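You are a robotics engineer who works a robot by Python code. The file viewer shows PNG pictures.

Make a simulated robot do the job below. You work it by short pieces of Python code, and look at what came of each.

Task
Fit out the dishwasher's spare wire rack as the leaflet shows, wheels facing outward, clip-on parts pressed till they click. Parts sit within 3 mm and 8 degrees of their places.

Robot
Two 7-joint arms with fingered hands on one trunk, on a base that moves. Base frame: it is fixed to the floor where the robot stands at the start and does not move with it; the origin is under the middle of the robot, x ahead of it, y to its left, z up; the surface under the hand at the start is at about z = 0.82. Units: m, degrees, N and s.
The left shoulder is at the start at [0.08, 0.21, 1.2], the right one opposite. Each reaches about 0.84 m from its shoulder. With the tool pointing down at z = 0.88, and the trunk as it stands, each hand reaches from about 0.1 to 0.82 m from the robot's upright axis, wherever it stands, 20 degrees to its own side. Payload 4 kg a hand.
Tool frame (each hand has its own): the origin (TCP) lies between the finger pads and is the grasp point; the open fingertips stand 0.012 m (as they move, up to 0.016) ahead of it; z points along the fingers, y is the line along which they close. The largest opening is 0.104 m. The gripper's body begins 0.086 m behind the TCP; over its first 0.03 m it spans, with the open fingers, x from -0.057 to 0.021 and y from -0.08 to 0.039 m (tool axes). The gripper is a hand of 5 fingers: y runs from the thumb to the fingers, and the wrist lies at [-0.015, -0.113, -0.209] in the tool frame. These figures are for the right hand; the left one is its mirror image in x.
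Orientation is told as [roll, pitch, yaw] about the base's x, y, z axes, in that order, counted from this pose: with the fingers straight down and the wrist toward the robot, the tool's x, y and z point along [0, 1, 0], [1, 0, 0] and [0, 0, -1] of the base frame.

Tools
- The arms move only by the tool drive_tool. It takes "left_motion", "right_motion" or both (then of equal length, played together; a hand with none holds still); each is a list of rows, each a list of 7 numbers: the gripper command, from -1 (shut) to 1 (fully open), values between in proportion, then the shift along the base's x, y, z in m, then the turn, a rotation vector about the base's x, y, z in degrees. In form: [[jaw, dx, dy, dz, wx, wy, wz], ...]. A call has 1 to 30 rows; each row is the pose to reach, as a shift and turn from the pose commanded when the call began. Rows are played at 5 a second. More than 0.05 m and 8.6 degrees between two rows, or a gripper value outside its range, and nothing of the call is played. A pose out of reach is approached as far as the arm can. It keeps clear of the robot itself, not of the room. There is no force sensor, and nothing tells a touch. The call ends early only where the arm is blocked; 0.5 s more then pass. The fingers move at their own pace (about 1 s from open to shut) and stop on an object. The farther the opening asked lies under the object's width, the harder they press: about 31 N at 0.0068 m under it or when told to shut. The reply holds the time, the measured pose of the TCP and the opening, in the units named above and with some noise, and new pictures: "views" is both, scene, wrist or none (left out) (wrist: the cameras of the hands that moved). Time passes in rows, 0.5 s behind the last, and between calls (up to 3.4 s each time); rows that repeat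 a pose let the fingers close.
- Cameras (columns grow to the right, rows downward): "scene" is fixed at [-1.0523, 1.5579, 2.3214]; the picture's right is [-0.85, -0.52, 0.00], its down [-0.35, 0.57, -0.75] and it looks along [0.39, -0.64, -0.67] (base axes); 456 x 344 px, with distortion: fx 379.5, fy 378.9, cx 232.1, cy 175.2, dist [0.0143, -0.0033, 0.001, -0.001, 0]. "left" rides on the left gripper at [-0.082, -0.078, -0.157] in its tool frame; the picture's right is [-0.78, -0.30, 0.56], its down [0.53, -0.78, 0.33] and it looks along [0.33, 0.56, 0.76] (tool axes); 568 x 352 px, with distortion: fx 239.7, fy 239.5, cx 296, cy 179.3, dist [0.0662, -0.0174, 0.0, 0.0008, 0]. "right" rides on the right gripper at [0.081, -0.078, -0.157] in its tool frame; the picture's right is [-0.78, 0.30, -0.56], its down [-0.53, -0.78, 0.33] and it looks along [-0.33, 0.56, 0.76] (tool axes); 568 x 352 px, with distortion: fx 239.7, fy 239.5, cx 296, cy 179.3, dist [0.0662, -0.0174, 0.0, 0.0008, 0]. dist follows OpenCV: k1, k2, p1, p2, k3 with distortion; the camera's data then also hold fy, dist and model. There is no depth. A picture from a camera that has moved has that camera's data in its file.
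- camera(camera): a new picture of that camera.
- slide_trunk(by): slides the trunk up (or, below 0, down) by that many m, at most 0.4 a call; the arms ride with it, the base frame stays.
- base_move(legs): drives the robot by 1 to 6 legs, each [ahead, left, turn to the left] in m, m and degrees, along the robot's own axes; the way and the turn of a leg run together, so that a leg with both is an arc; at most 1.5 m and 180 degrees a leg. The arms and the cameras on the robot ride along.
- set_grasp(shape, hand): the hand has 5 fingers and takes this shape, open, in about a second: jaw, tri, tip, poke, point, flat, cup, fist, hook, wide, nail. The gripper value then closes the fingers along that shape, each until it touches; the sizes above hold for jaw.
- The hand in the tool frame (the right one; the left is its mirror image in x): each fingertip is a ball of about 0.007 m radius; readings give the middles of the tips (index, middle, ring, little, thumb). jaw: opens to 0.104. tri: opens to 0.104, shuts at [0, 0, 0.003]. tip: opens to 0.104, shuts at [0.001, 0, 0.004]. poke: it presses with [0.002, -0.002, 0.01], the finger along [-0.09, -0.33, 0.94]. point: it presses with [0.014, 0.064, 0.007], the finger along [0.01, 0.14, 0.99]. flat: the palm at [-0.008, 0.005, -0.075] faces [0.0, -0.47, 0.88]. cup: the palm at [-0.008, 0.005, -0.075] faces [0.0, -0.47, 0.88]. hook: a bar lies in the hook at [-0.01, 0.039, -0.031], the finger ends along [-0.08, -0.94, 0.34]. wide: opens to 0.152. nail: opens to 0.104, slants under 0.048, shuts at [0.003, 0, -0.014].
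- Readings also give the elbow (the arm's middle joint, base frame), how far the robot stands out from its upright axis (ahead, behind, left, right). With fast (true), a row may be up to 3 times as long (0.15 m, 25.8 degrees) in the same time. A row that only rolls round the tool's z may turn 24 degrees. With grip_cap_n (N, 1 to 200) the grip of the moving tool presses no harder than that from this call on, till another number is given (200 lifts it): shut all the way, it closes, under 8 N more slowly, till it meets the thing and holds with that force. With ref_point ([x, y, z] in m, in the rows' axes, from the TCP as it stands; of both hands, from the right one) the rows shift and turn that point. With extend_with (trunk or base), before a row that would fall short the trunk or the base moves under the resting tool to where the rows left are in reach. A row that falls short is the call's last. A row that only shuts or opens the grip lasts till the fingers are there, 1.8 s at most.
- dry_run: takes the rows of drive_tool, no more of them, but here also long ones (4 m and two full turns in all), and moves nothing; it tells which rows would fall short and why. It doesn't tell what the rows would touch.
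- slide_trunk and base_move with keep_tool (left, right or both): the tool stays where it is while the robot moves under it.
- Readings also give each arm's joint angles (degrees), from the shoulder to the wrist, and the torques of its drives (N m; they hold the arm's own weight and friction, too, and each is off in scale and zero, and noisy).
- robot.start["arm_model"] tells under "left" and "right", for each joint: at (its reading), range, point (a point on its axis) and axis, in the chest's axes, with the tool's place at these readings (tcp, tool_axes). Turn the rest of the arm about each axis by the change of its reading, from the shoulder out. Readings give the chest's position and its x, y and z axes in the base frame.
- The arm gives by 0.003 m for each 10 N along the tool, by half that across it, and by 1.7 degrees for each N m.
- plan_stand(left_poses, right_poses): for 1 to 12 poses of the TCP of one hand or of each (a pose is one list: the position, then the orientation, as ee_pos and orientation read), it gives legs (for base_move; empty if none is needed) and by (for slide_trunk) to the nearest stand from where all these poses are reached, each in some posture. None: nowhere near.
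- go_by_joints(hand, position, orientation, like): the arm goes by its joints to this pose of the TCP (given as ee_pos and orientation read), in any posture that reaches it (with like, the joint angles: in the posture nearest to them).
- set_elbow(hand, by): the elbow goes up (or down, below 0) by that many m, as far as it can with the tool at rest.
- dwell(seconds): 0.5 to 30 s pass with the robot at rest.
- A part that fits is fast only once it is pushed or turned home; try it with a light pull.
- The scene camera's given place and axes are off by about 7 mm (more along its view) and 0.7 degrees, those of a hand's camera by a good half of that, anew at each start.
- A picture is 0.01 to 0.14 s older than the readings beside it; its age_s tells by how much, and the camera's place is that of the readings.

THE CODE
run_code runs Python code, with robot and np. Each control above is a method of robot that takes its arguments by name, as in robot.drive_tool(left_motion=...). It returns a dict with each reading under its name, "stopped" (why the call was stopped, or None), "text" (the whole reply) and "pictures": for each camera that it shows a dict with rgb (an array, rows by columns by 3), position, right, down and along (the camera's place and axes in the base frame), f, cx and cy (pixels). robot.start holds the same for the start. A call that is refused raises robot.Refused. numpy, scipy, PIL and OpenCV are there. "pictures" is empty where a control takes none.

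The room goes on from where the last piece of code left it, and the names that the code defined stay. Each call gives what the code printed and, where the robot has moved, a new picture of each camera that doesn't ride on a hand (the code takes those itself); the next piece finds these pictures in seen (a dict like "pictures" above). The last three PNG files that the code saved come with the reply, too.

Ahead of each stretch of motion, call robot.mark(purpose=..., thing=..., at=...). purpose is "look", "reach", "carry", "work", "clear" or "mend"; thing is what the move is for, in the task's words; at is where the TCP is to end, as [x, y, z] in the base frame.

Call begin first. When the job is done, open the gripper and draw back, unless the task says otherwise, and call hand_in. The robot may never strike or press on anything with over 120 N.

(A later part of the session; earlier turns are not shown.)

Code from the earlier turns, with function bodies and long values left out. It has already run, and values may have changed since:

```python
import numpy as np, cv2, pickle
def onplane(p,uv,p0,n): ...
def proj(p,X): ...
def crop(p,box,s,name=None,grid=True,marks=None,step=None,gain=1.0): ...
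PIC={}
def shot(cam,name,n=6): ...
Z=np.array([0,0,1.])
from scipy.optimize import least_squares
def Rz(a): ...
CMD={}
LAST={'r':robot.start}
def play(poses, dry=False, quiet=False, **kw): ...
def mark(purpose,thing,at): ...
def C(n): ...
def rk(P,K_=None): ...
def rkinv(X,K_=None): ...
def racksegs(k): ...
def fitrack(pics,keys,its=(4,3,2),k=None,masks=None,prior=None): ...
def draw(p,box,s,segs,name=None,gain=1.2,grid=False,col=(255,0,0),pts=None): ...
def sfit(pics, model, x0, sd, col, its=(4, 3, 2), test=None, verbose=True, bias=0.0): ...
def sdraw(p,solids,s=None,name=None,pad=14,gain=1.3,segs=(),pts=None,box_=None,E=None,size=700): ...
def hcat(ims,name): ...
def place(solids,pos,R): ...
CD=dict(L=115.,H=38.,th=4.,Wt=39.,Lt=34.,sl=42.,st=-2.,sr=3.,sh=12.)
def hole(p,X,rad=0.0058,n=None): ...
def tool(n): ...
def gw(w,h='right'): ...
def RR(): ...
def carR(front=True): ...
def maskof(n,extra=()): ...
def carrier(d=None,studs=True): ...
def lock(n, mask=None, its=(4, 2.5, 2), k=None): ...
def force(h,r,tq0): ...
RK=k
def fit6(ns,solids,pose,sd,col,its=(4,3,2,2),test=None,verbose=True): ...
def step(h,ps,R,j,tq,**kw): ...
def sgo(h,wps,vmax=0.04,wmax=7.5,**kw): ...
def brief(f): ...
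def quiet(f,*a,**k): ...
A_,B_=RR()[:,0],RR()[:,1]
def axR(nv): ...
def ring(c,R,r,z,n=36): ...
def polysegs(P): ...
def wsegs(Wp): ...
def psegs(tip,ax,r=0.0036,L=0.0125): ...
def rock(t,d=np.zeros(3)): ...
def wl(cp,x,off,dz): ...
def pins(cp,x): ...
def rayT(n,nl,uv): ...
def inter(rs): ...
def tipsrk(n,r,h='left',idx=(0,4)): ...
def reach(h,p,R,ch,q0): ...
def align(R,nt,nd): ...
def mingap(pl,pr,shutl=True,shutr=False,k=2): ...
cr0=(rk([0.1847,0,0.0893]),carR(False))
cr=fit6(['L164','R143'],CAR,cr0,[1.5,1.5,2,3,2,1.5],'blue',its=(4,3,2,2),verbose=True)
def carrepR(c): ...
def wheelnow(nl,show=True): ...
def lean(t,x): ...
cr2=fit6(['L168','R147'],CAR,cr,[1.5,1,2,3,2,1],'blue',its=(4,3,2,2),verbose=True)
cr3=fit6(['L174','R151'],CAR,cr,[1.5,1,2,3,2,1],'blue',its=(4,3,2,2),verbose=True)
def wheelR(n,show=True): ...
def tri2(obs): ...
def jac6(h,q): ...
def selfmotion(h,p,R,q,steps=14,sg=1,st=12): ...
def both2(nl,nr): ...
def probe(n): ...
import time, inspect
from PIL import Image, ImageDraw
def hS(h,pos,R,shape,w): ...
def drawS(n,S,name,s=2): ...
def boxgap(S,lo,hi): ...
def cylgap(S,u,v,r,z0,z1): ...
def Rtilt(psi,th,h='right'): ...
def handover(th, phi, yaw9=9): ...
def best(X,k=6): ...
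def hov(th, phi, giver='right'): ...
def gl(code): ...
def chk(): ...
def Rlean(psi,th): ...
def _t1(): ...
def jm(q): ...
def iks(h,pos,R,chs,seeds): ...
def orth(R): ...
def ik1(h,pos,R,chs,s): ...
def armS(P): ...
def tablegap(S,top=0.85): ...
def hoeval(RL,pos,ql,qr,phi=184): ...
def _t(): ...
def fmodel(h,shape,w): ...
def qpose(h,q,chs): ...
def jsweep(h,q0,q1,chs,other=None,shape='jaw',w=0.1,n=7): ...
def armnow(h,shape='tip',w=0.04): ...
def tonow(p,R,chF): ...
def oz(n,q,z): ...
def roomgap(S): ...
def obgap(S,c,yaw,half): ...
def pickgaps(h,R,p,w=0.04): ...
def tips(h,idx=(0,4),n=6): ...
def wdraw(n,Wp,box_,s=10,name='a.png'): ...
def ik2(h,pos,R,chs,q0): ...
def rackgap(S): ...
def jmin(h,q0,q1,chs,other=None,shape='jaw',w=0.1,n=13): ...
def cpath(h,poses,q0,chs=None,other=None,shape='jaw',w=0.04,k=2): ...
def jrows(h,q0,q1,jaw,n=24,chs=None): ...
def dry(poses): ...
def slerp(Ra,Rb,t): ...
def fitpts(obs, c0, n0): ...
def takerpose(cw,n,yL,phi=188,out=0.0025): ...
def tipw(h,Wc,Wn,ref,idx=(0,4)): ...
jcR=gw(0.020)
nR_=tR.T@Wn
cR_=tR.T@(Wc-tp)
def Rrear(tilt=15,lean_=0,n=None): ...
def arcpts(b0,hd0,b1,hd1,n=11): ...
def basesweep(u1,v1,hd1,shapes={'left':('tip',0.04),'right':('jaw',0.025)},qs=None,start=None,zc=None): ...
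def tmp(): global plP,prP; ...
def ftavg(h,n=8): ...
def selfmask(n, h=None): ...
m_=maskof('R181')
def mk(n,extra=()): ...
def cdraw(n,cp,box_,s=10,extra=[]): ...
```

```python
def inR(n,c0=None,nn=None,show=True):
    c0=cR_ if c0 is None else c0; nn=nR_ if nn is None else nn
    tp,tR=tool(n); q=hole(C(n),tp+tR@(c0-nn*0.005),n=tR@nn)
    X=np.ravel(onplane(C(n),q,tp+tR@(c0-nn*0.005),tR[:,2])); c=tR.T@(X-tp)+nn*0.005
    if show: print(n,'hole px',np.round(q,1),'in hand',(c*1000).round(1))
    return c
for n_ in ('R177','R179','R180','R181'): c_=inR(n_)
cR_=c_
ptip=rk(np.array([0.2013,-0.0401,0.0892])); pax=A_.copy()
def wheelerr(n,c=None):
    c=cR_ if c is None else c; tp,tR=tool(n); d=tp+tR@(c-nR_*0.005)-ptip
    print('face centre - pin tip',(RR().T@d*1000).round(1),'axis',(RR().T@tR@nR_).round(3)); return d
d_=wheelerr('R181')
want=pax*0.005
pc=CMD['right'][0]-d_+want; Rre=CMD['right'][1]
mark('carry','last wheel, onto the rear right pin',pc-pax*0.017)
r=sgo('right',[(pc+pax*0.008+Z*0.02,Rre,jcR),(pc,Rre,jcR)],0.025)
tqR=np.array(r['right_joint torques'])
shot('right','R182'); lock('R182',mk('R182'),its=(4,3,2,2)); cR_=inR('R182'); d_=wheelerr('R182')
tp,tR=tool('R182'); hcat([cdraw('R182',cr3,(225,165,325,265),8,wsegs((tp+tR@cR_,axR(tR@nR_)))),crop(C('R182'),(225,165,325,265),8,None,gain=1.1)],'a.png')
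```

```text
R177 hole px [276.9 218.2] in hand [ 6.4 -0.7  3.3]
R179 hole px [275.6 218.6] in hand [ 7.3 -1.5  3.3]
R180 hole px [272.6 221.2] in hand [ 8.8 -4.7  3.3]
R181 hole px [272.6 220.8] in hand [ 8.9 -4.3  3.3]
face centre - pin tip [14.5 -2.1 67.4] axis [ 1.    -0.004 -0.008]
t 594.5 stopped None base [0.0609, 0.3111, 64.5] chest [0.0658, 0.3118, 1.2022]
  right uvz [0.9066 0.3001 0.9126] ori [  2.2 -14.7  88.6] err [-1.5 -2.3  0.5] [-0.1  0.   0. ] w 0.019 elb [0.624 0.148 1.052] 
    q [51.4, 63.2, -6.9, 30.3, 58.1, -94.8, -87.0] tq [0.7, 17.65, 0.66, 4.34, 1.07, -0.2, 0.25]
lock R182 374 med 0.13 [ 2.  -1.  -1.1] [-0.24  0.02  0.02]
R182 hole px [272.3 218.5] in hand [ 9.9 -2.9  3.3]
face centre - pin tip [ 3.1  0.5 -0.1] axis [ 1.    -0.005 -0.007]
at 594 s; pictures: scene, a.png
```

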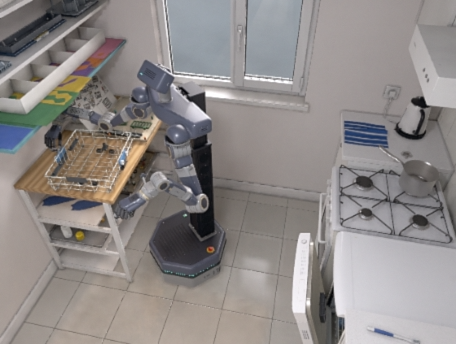

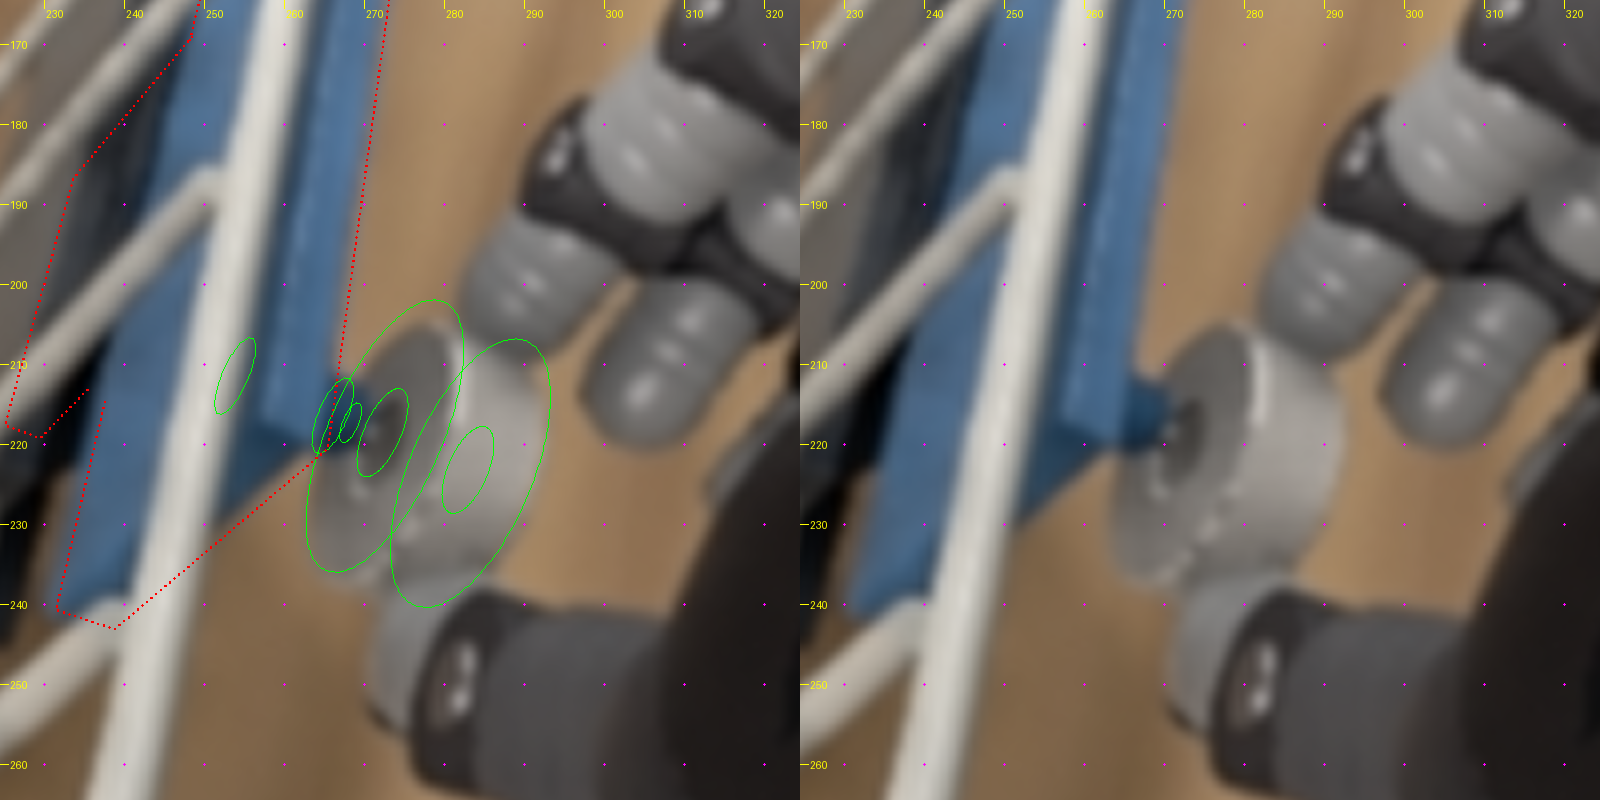

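```python
print(LAST['r']['right_fingertips'])
ims=[crop(C(n_),(255,190,315,260),7,None,gain=g_,step=5) for n_,g_ in (('R177',.95),('R179',1.1),('R181',1.0),('R182',1.3))]
hcat(ims,'a.png')
crop(C('R182'),(255,198,301,246),22,'b.png',gain=1.5,step=2)
```

```text
[[0.0065, 0.0176, 0.0043], [-0.0107, 0.0168, 0.0029], [-0.0266, 0.0116, -0.0001], [-0.0419, 0.013, -0.0112], [-0.001, -0.0188, 0.0036]]
at 594 s; pictures: a.png, b.png
```

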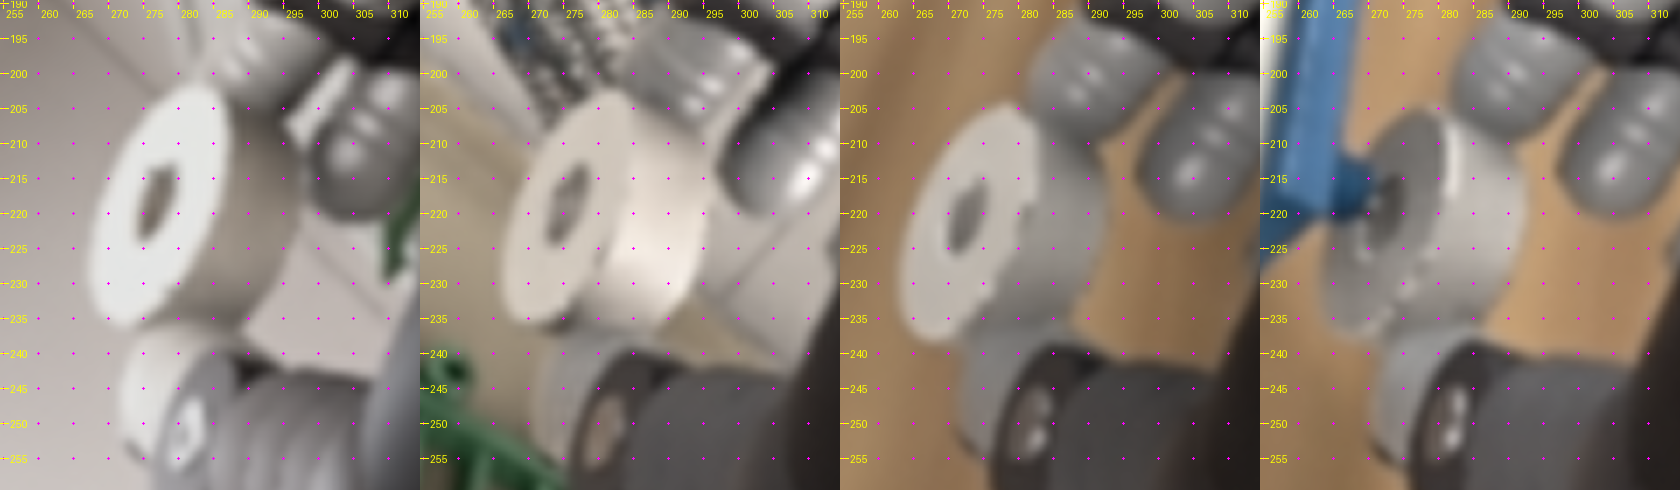

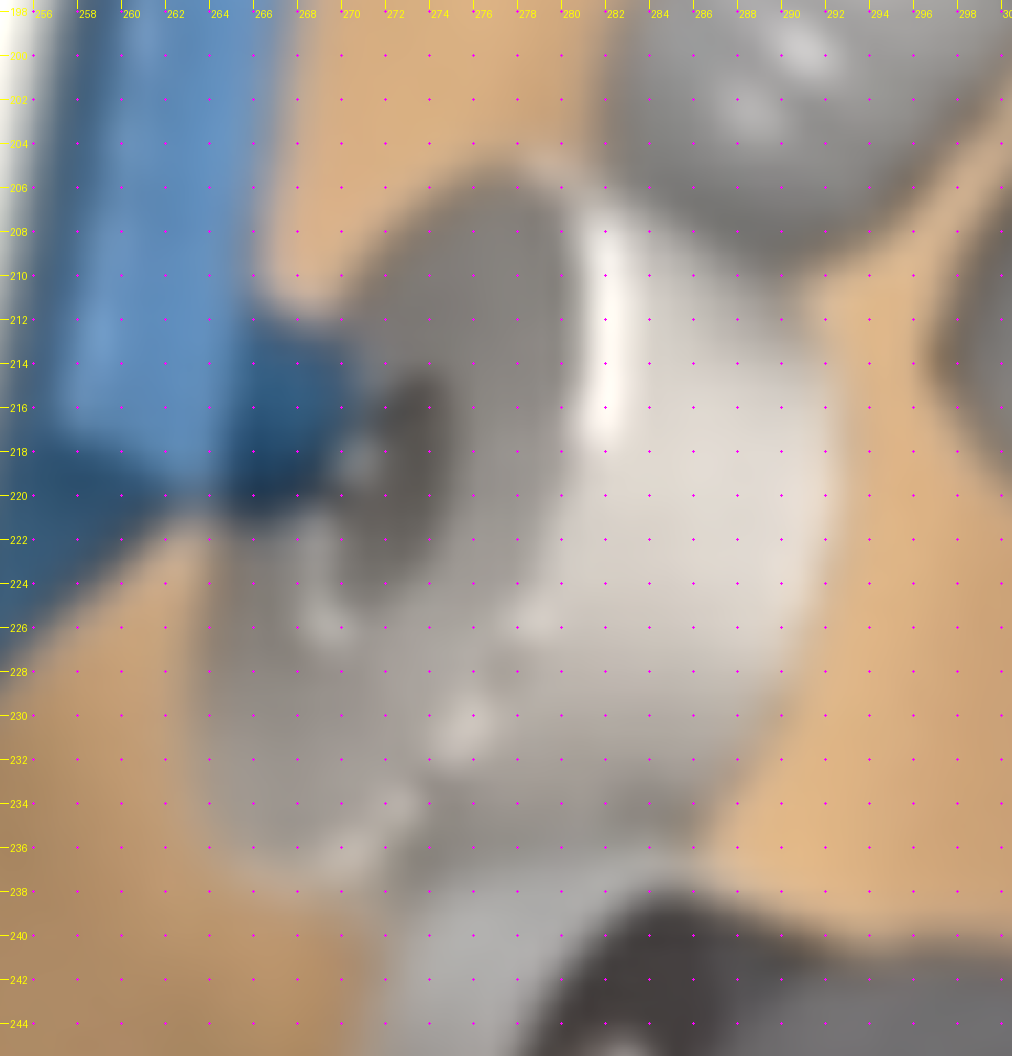

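```python
def fitin(n,uv,ti,tt,x0=7.3,sx=0.6,rad=19.3):
    tp,tR=tool(n); p=C(n); ti=np.array(ti); tt=np.array(tt)
    def rd(t,c): d=t-c; return np.linalg.norm(d-nR_*(d@nR_))
    fn=lambda c: np.r_[(np.ravel(proj(p,tp+tR@(c/1000-nR_*0.005)))-np.array(uv))/0.3,(c[0]-x0)/sx,(rd(ti,c)-rad)/0.7,(rd(tt,c)-rad)/0.7]
    s=least_squares(fn,np.array([7,-1,7.])); print(n,s.x.round(1),s.fun.round(1),np.sqrt(np.diag(np.linalg.inv(s.jac.T@s.jac))).round(1)); return s.x/1000
fitin('R177',(276.9,218.2),(6.5,19.2,3.8),(0.5,-17.6,2.1),6.3)
fitin('R179',(275.6,218.6),(6.5,19.2,3.8),(-0.4,-19.4,3.3))
fitin('R181',(272.6,221.0),(6.5,18.4,4.0),(-0.7,-19.1,3.4))
c_=fitin('R182',(272.3,220.6),(6.5,18.0,4.1),(-0.7,-19.0,3.5))
d_=wheelerr('R182',c_)
tp,tR=tool('R182')
def ball(n,X,r=0.007):
    p=C(n); v=X-p['position']; return polysegs(ring(X,axR(v),r,0,24))
ex=wsegs((tp+tR@c_,axR(tR@nR_)))+ball('R182',tp+tR@np.array([6.5,18,4.1])/1000)+ball('R182',tp+tR@np.array([-0.7,-19,3.5])/1000)+ball('R182',tp+tR@np.array([-10.7,16.8,2.9])/1000)+psegs(ptip,pax)
draw(C('R182'),(250,185,320,262),13,ex,'a.png',gain=1.4)
```

```text
R177 [5.8 0.2 4.9] [-0.3 -0.3 -0.8 -0.5 -1. ] [0.4 0.4 0.9]
R179 [ 6.9 -0.9  4.3] [-0.1 -0.4 -0.6  0.8  0. ] [0.4 0.4 1. ]
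R181 [ 6.7 -1.8  9. ] [-0.1 -0.9 -1.1  1.8 -0.4] [0.4 0.4 0.9]
R182 [ 6.9 -1.6  9.1] [-0.1 -0.5 -0.6  1.  -0.2] [0.4 0.4 0.9]
face centre - pin tip [ 6.1  2.8 -5.5] axis [ 1.    -0.005 -0.007]
at 594 s; pictures: a.png
```

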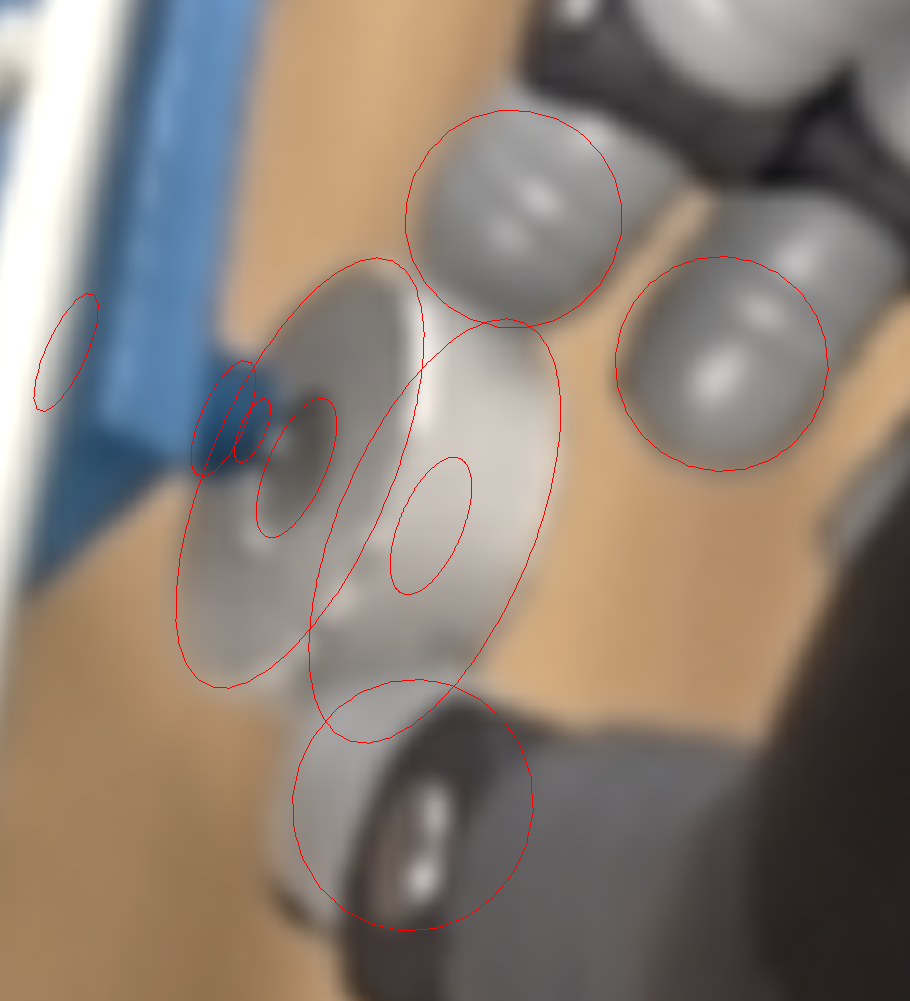

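```python
cR_=np.array([7.2,-1.9,8.4])/1000
d_=wheelerr('R182'); pc=CMD['right'][0]-d_+pax*0.002
r=step('right',[pc+pax*0.003,pc,pc],Rre,jcR,tqR)
def look(n,box_=(245,185,315,255),s=10):
    global d_
    shot('right',n); quiet(lock,n,mk(n),(3,2,2)) if False else lock(n,mk(n),its=(3,2,2))
    d_=wheelerr(n); tp,tR=tool(n)
    hcat([draw(C(n),box_,s,wsegs((tp+tR@cR_,axR(tR@nR_)))+psegs(ptip,pax),None,gain=1.4),crop(C(n),box_,s,None,gain=1.4,grid=False)],'a.png')
look('R183')
```

```text
face centre - pin tip [ 5.8  2.4 -4.9] axis [ 1.    -0.005 -0.007]
cmd [216.8 -39.7  96.6] act [216.3 -40.   98.4] F [-0.3 -0.2  0.1] w 0.0204 0.0385 None
lock R183 392 med 0.13 [ 0.2 -0.9 -0.4] [-0.34  0.09  0.07]
face centre - pin tip [2.6 0.6 0.5] axis [ 1.    -0.005 -0.007]
at 595 s; pictures: scene, a.png
```

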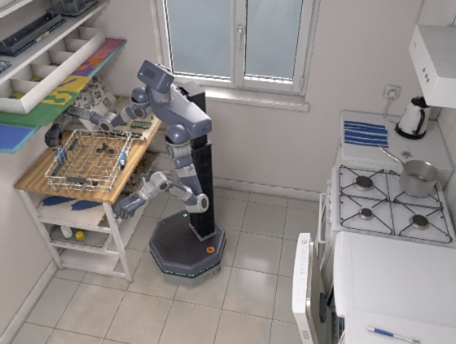

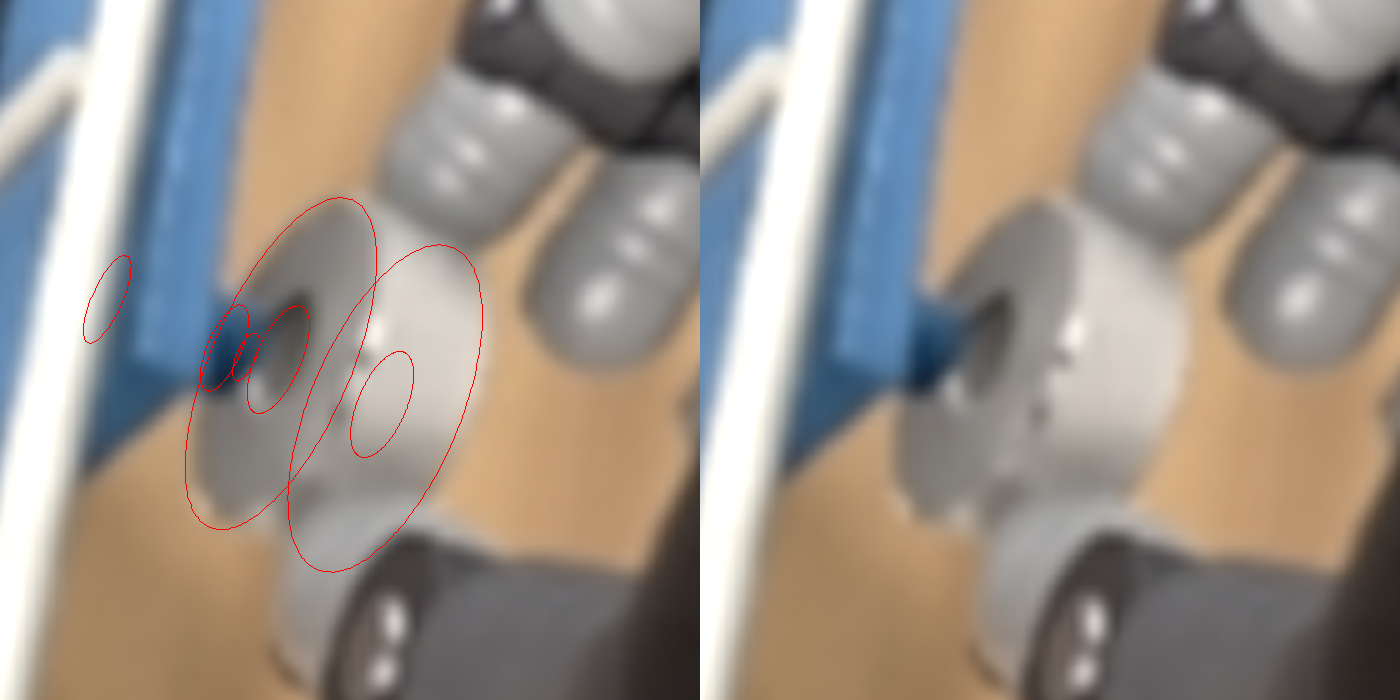

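```python
pc=pc-B_*0.0006-Z*0.0003
r=step('right',[pc-pax*d for d in (0.002,0.004,0.006,0.0075,0.0075)],Rre,jcR,tqR)
look('R184')
```

```text
cmd [209.3 -40.3  96.3] act [208.7 -41.   96.3] F [ 1.2 -0.   1.2] w 0.0187 0.0385 None
lock R184 406 med 0.16 [ 1.2 -0.3  0.4] [-0.25  0.06 -0.01]
face centre - pin tip [-3.9  0.  -0.8] axis [ 1.    -0.006 -0.008]
at 597 s; pictures: scene, a.png
```

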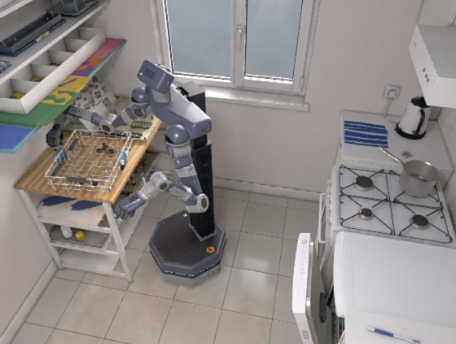

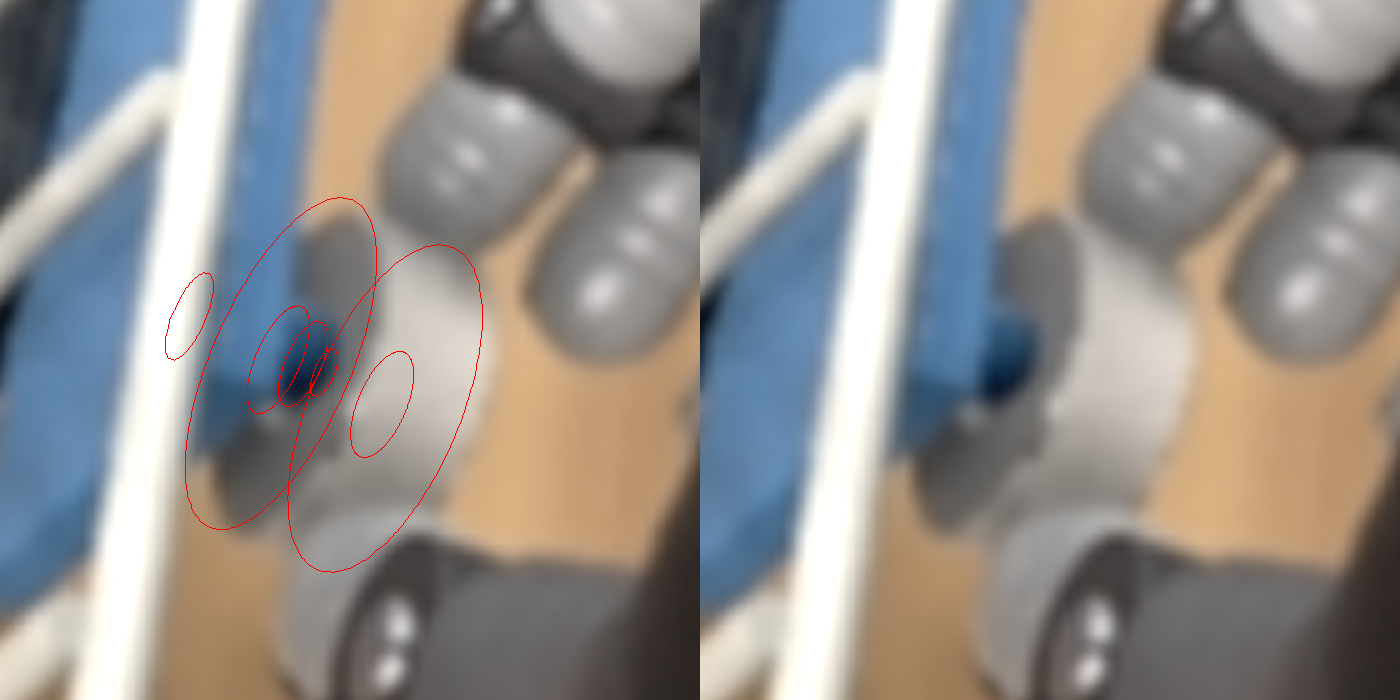

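```python
hcat([crop(C('R183'),(258,200,298,244),19,None,gain=1.7,step=2),crop(C('R184'),(260,200,300,244),19,None,gain=1.7,step=2)],'a.png')
print(LAST['r']['right_fingertips'])
```

```text
[[0.0065, 0.0176, 0.0043], [-0.0113, 0.0176, 0.003], [-0.0266, 0.0116, -0.0001], [-0.0419, 0.013, -0.0112], [-0.0011, -0.018, 0.0033]]
at 597 s; pictures: a.png
```

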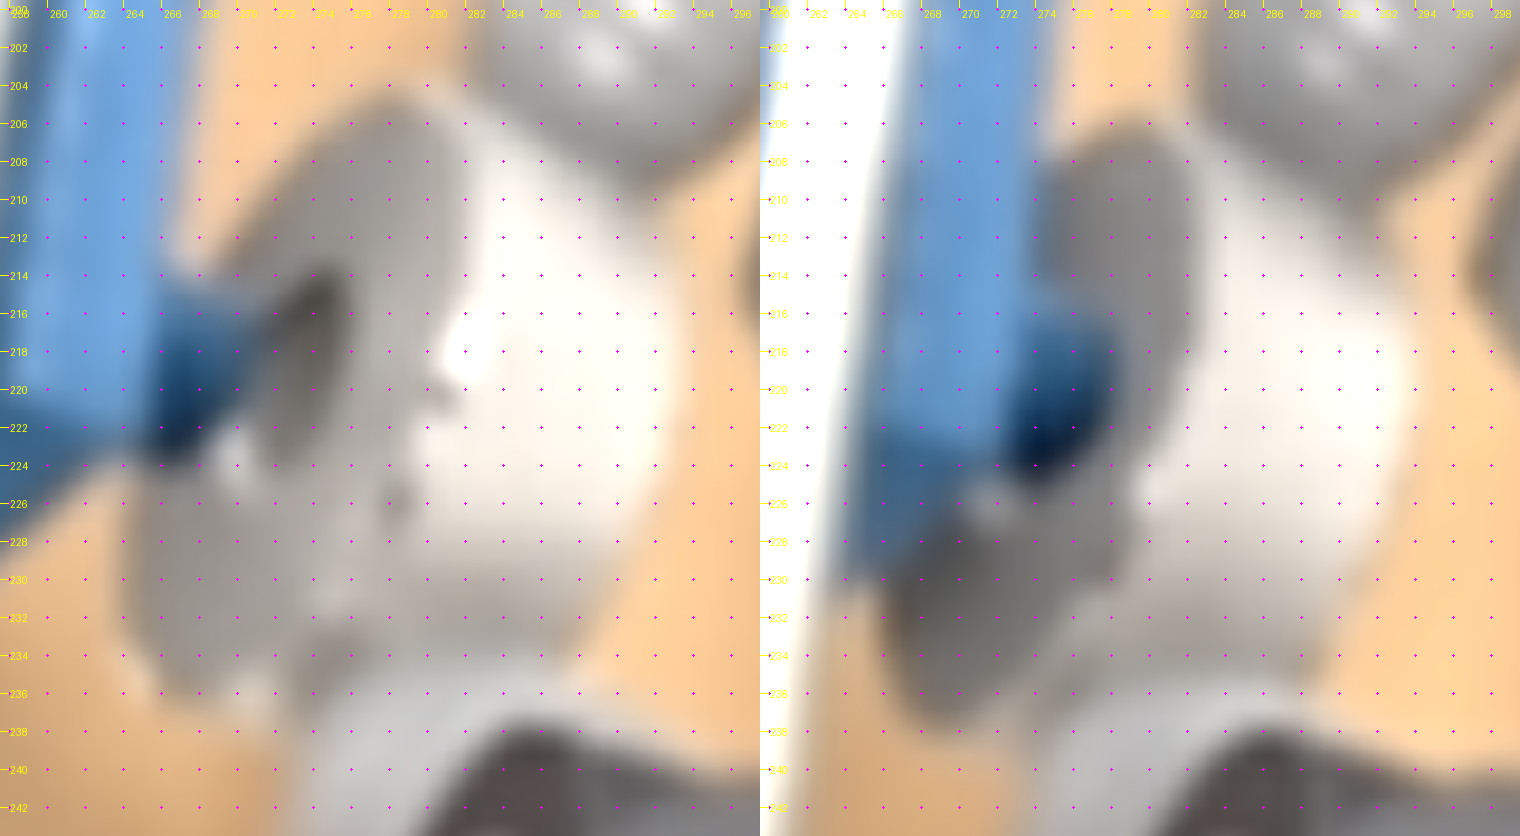

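```python
cR_=np.array([5.4,0.0,12.4])/1000
pb=pc-pax*0.003
pc=pb-B_*0.0006+Z*0.0048
r=step('right',[pb,pb,(pb+pc)/2,pc,pc],Rre,jcR,tqR)
look('R185')
hcat([Image.open('a.png').crop((0,0,700,700)),crop(C('R185'),(260,200,300,244),16,None,gain=1.7,step=2)],'a.png')
```

```text
cmd [213.8 -40.9 101.1] act [213.1 -39.9 103.3] F [-0.4 -0.2  0.6] w 0.0194 0.0385 None
lock R185 404 med 0.14 [ 1.5 -1.6 -0.4] [-0.35  0.08 -0.08]
face centre - pin tip [2.7 2.4 2. ] axis [ 1.    -0.005 -0.008]
at 598 s; pictures: scene, a.png
```

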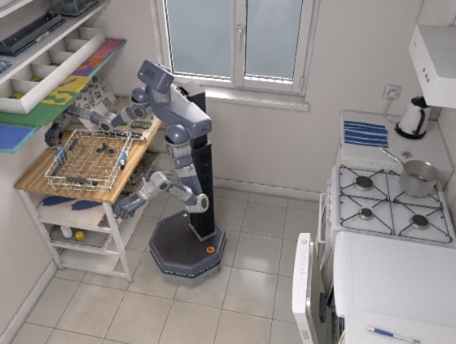

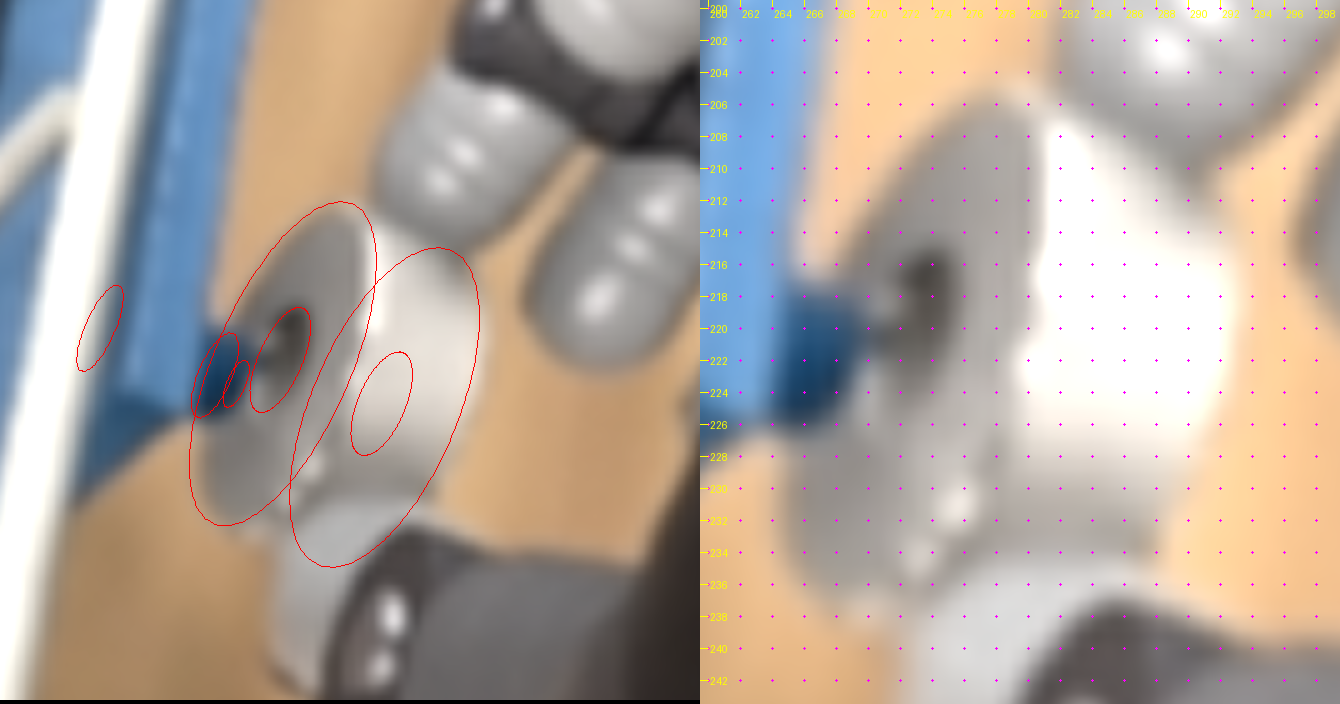

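```python
pc=pc-B_*0.0017-Z*0.0006-pax*0.002
r=step('right',[pc,pc],Rre,jcR,tqR)
look('R186')
hcat([Image.open('a.png').crop((0,0,700,700)),crop(C('R186'),(260,200,300,244),16,None,gain=1.7,step=2)],'a.png')
```

```text
cmd [211.8 -42.6 100.5] act [211.4 -41.9 102.8] F [-0.7 -0.4  0.4] w 0.0207 0.0385 None
lock R186 413 med 0.14 [-0.  -0.9 -0.9] [-0.3   0.04  0.07]
face centre - pin tip [-0.5  1.2  1. ] axis [ 1.    -0.005 -0.008]
at 599 s; pictures: scene, a.png
```

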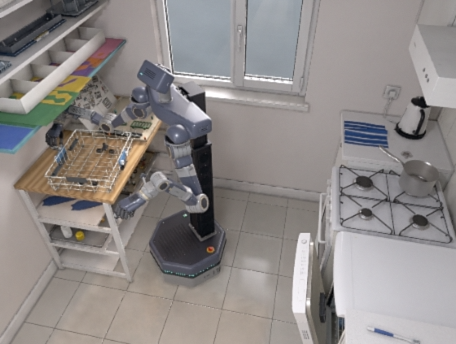

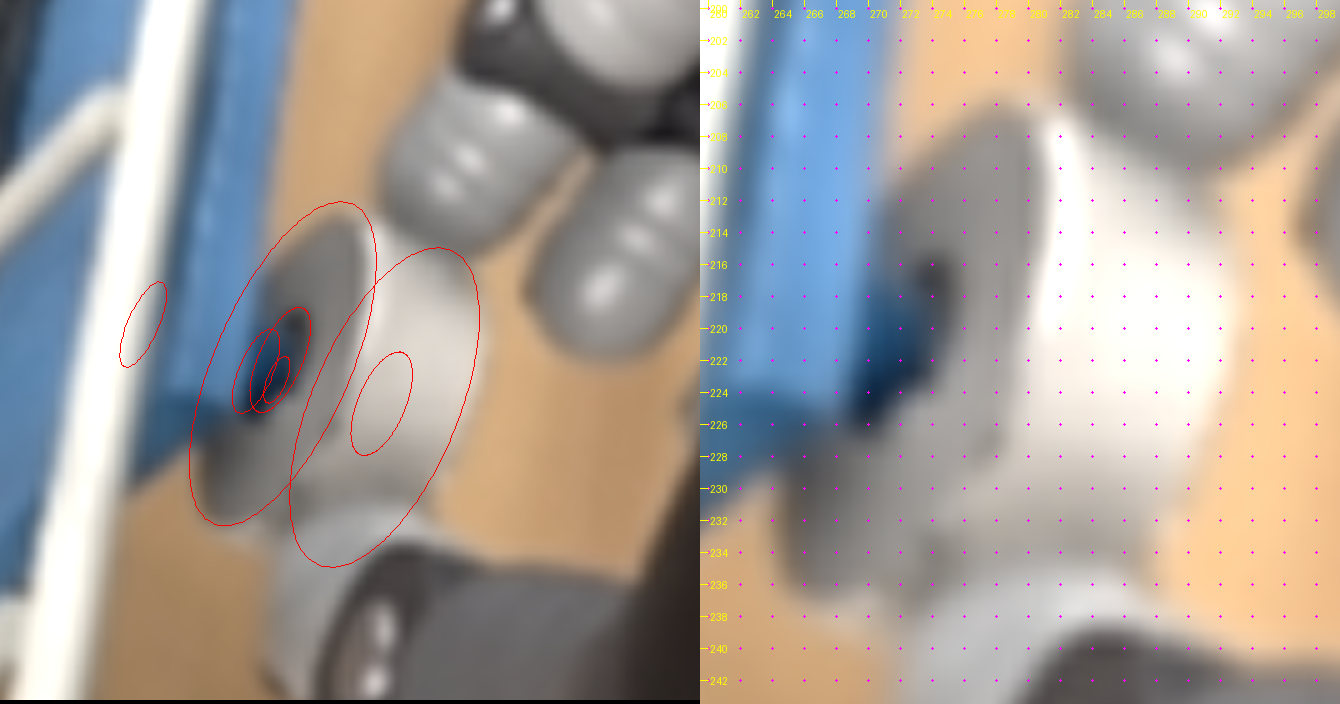

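```python
pc=pc-B_*0.0008
r=step('right',[pc-pax*d for d in (0.001,0.003,0.005,0.0065,0.0065)],Rre,jcR,tqR); pc=pc-pax*0.0065
look('R187')
hcat([Image.open('a.png').crop((0,0,700,700)),crop(C('R187'),(260,200,300,244),16,None,gain=1.7,step=2)],'a.png')
```

```text
cmd [205.3 -43.4 100.5] act [204.2 -43.  101.6] F [-0.1 -0.3  1.1] w 0.0197 0.0385 None
lock R187 410 med 0.14 [ 0.2 -1.2  0.3] [-0.35  0.07  0.01]
face centre - pin tip [-7.4 -0.2  1. ] axis [ 1.    -0.005 -0.007]
at 601 s; pictures: scene, a.png
```

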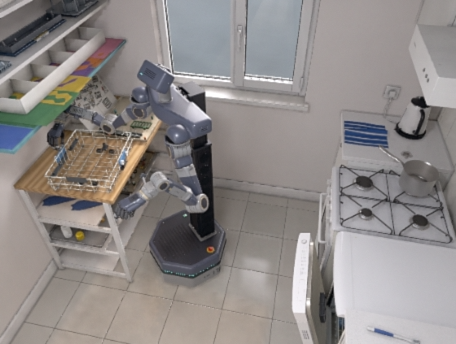

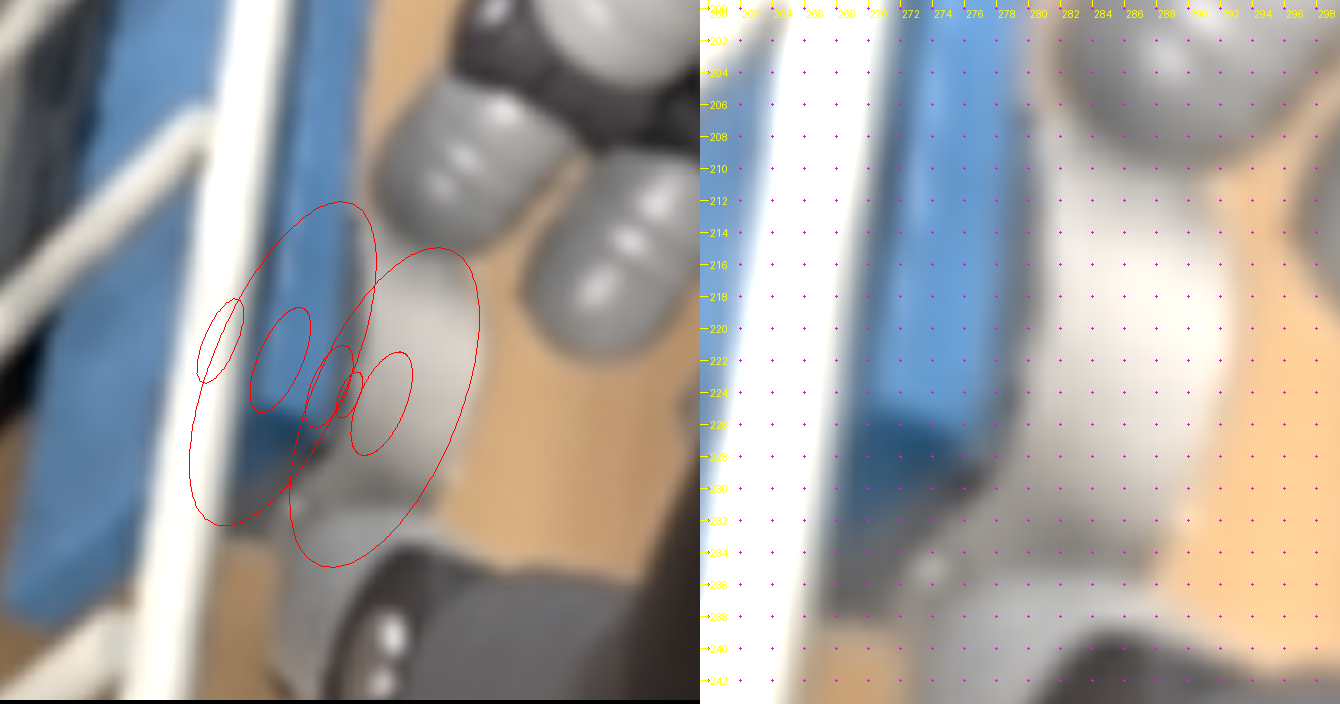

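```python
pc=pc-pax*0.0028; jo=gw(0.033); zt=Rre[:,2]
pd=pc+zt*0.0095-Z*0.0005
mark('work','rear right wheel: press till it clicks',pd-pax*0.008)
jcR=gw(0.014)
r=play({'right':[(pc,Rre,gw(0.020)),(pc,Rre,gw(0.020)),(pc,Rre,jo),(pc+zt*0.003,Rre,jo),(pc+zt*0.007,Rre,jo),(pd,Rre,jo),(pd,Rre,jo)]},quiet=True)
cR_=np.array([5.6,0.0,3.5])/1000
look('R188'); print(r['right_fingertips'][0],r['right_fingertips'][4], (rkinv(tips('right')[0])*1000).round(1),(rkinv(tips('right')[1])*1000).round(1))
```

```text
lock R188 417 med 0.14 [ 1.1 -1.3 -0.1] [-0.27  0.02  0.  ]
face centre - pin tip [-10.2   0.3  -0.3] axis [ 1.    -0.005 -0.01 ]
[0.0062, 0.024, 0.0042] [0.0003, -0.0247, 0.0032] [198.  -15.2  94.4] [196.8 -62.9  82.7]
at 603 s; pictures: scene, a.png
```

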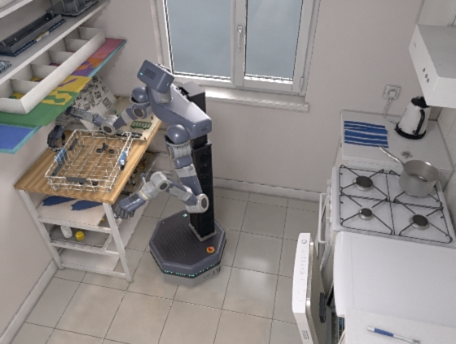

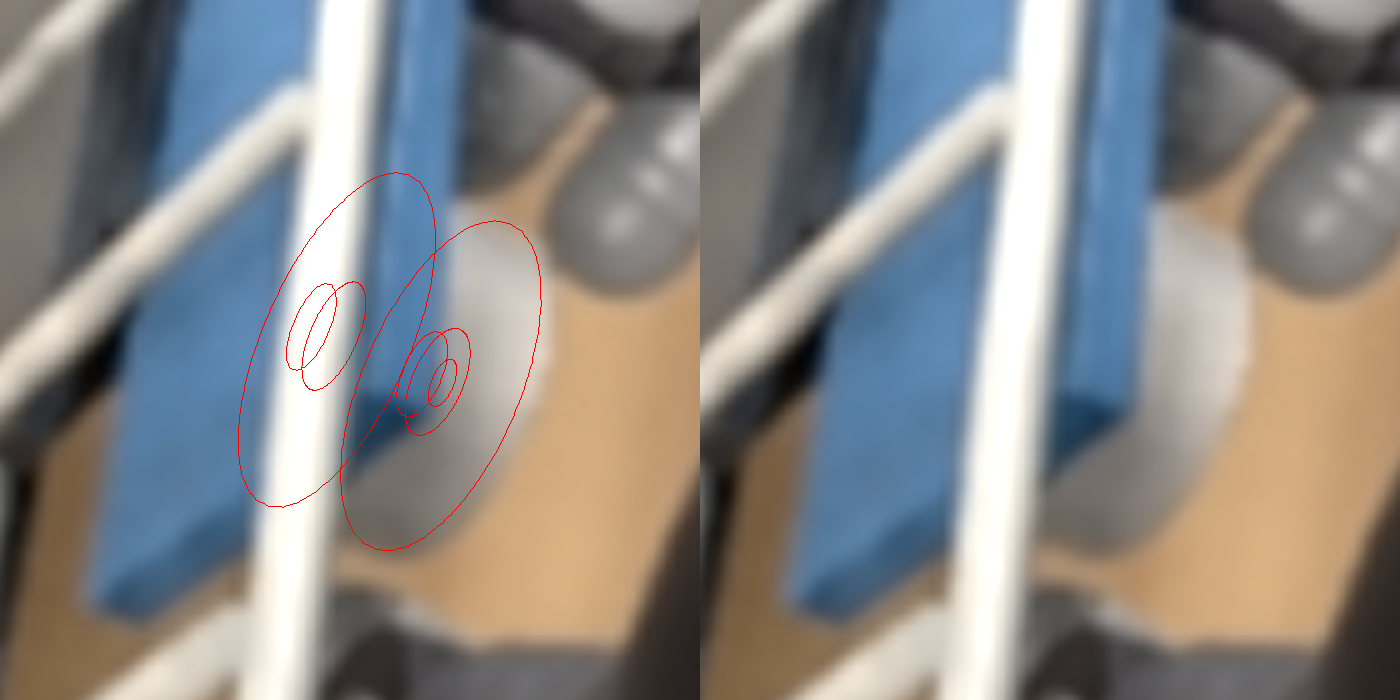

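```python
pd=pd+pax*0.001-B_*0.0005
r=play({'right':[(pd,Rre,jo)]+[(pd,Rre,jcR)]*4},quiet=True,grip_cap_n=14)
print(force('right',r,tqR)@Rz(RK['yaw']),r['right_grip_width'],r['right_fingertips'][0],r['right_fingertips'][1],r['right_fingertips'][4])
look('R189'); Image.open('a.png').save('b.png')
r=step('right',[pd-pax*d for d in (0.002,0.004,0.006,0.0075,0.0075)],Rre,jcR,tqR)
print(r['right_fingertips'][0],r['right_fingertips'][1],r['right_fingertips'][4])
look('R190')
```

```text
[-0.55755139 -0.4348982   1.2       ] 0.0195 [0.0066, 0.0197, 0.0039] [-0.0111, 0.0118, 0.0021] [-0.002, -0.0159, 0.0025]
lock R189 414 med 0.14 [ 1.6 -1.2 -0. ] [-0.25  0.07 -0.06]
face centre - pin tip [-8.8 -0.8 -0.2] axis [ 1.    -0.005 -0.009]
cmd [196.  -41.5  90.9] act [197.  -42.8  91.9] F [ 3.7 -1.5  1.6] w 0.019 0.0385 None
[0.0055, 0.0201, 0.0036] [-0.0111, 0.0118, 0.0021] [-0.0005, -0.0158, 0.0016]
lock R190 433 med 0.15 [ 0.8 -0.3  0.6] [-0.31  0.12 -0.07]
face centre - pin tip [-14.1  -1.4   0.2] axis [ 1.    -0.01  -0.004]
at 606 s; pictures: scene, b.png, a.png
```

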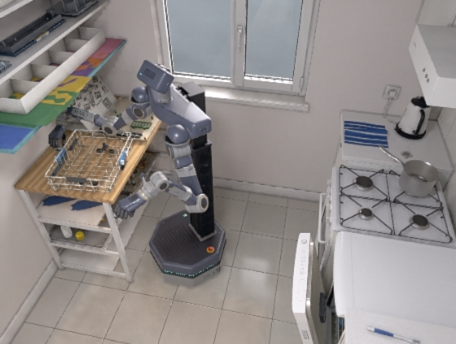

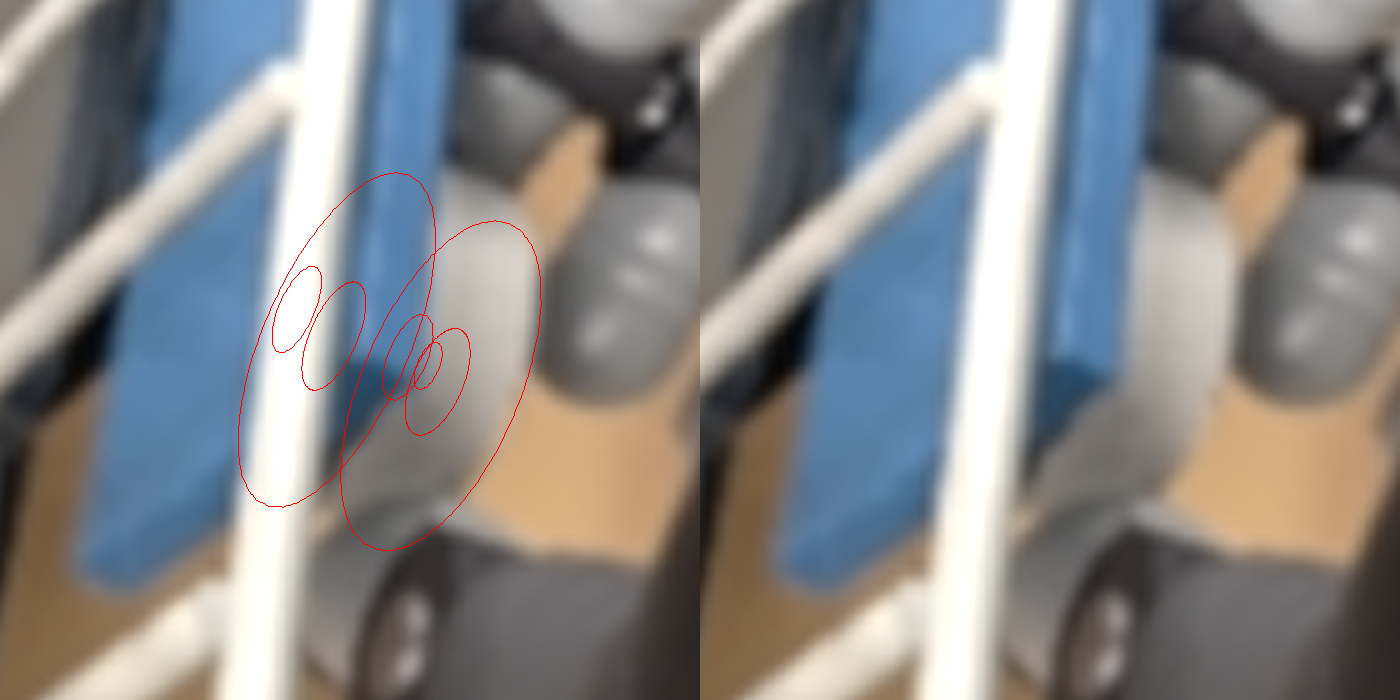

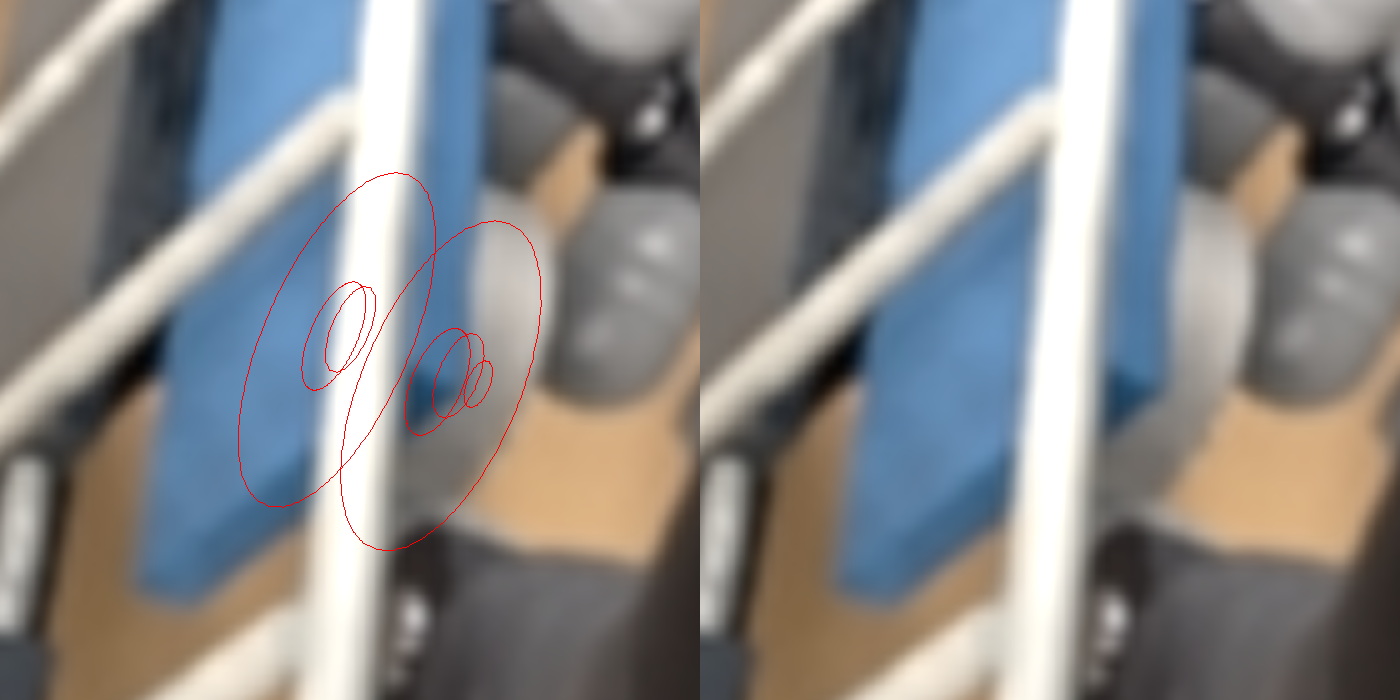

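```python
r=step('right',[pd-pax*d for d in (0.009,0.0105,0.0115,0.0115)],Rre,jcR,tqR)
print(r['right_fingertips'][0],r['right_fingertips'][1],r['right_fingertips'][4])
look('R191')
```

```text
cmd [192.  -41.5  90.9] act [195.  -42.   92.8] F [ 8.3 -1.1  2.6] w 0.0181 0.0385 None
[0.0049, 0.0193, 0.0047] [-0.0111, 0.0118, 0.0021] [-0.0024, -0.0158, 0.0021]
lock R191 427 med 0.14 [ 0.6 -1.1 -0.1] [-0.21  0.11 -0.12]
face centre - pin tip [-16.3  -1.4   0.3] axis [ 1.    -0.011 -0.001]
at 607 s; pictures: scene, a.png
```

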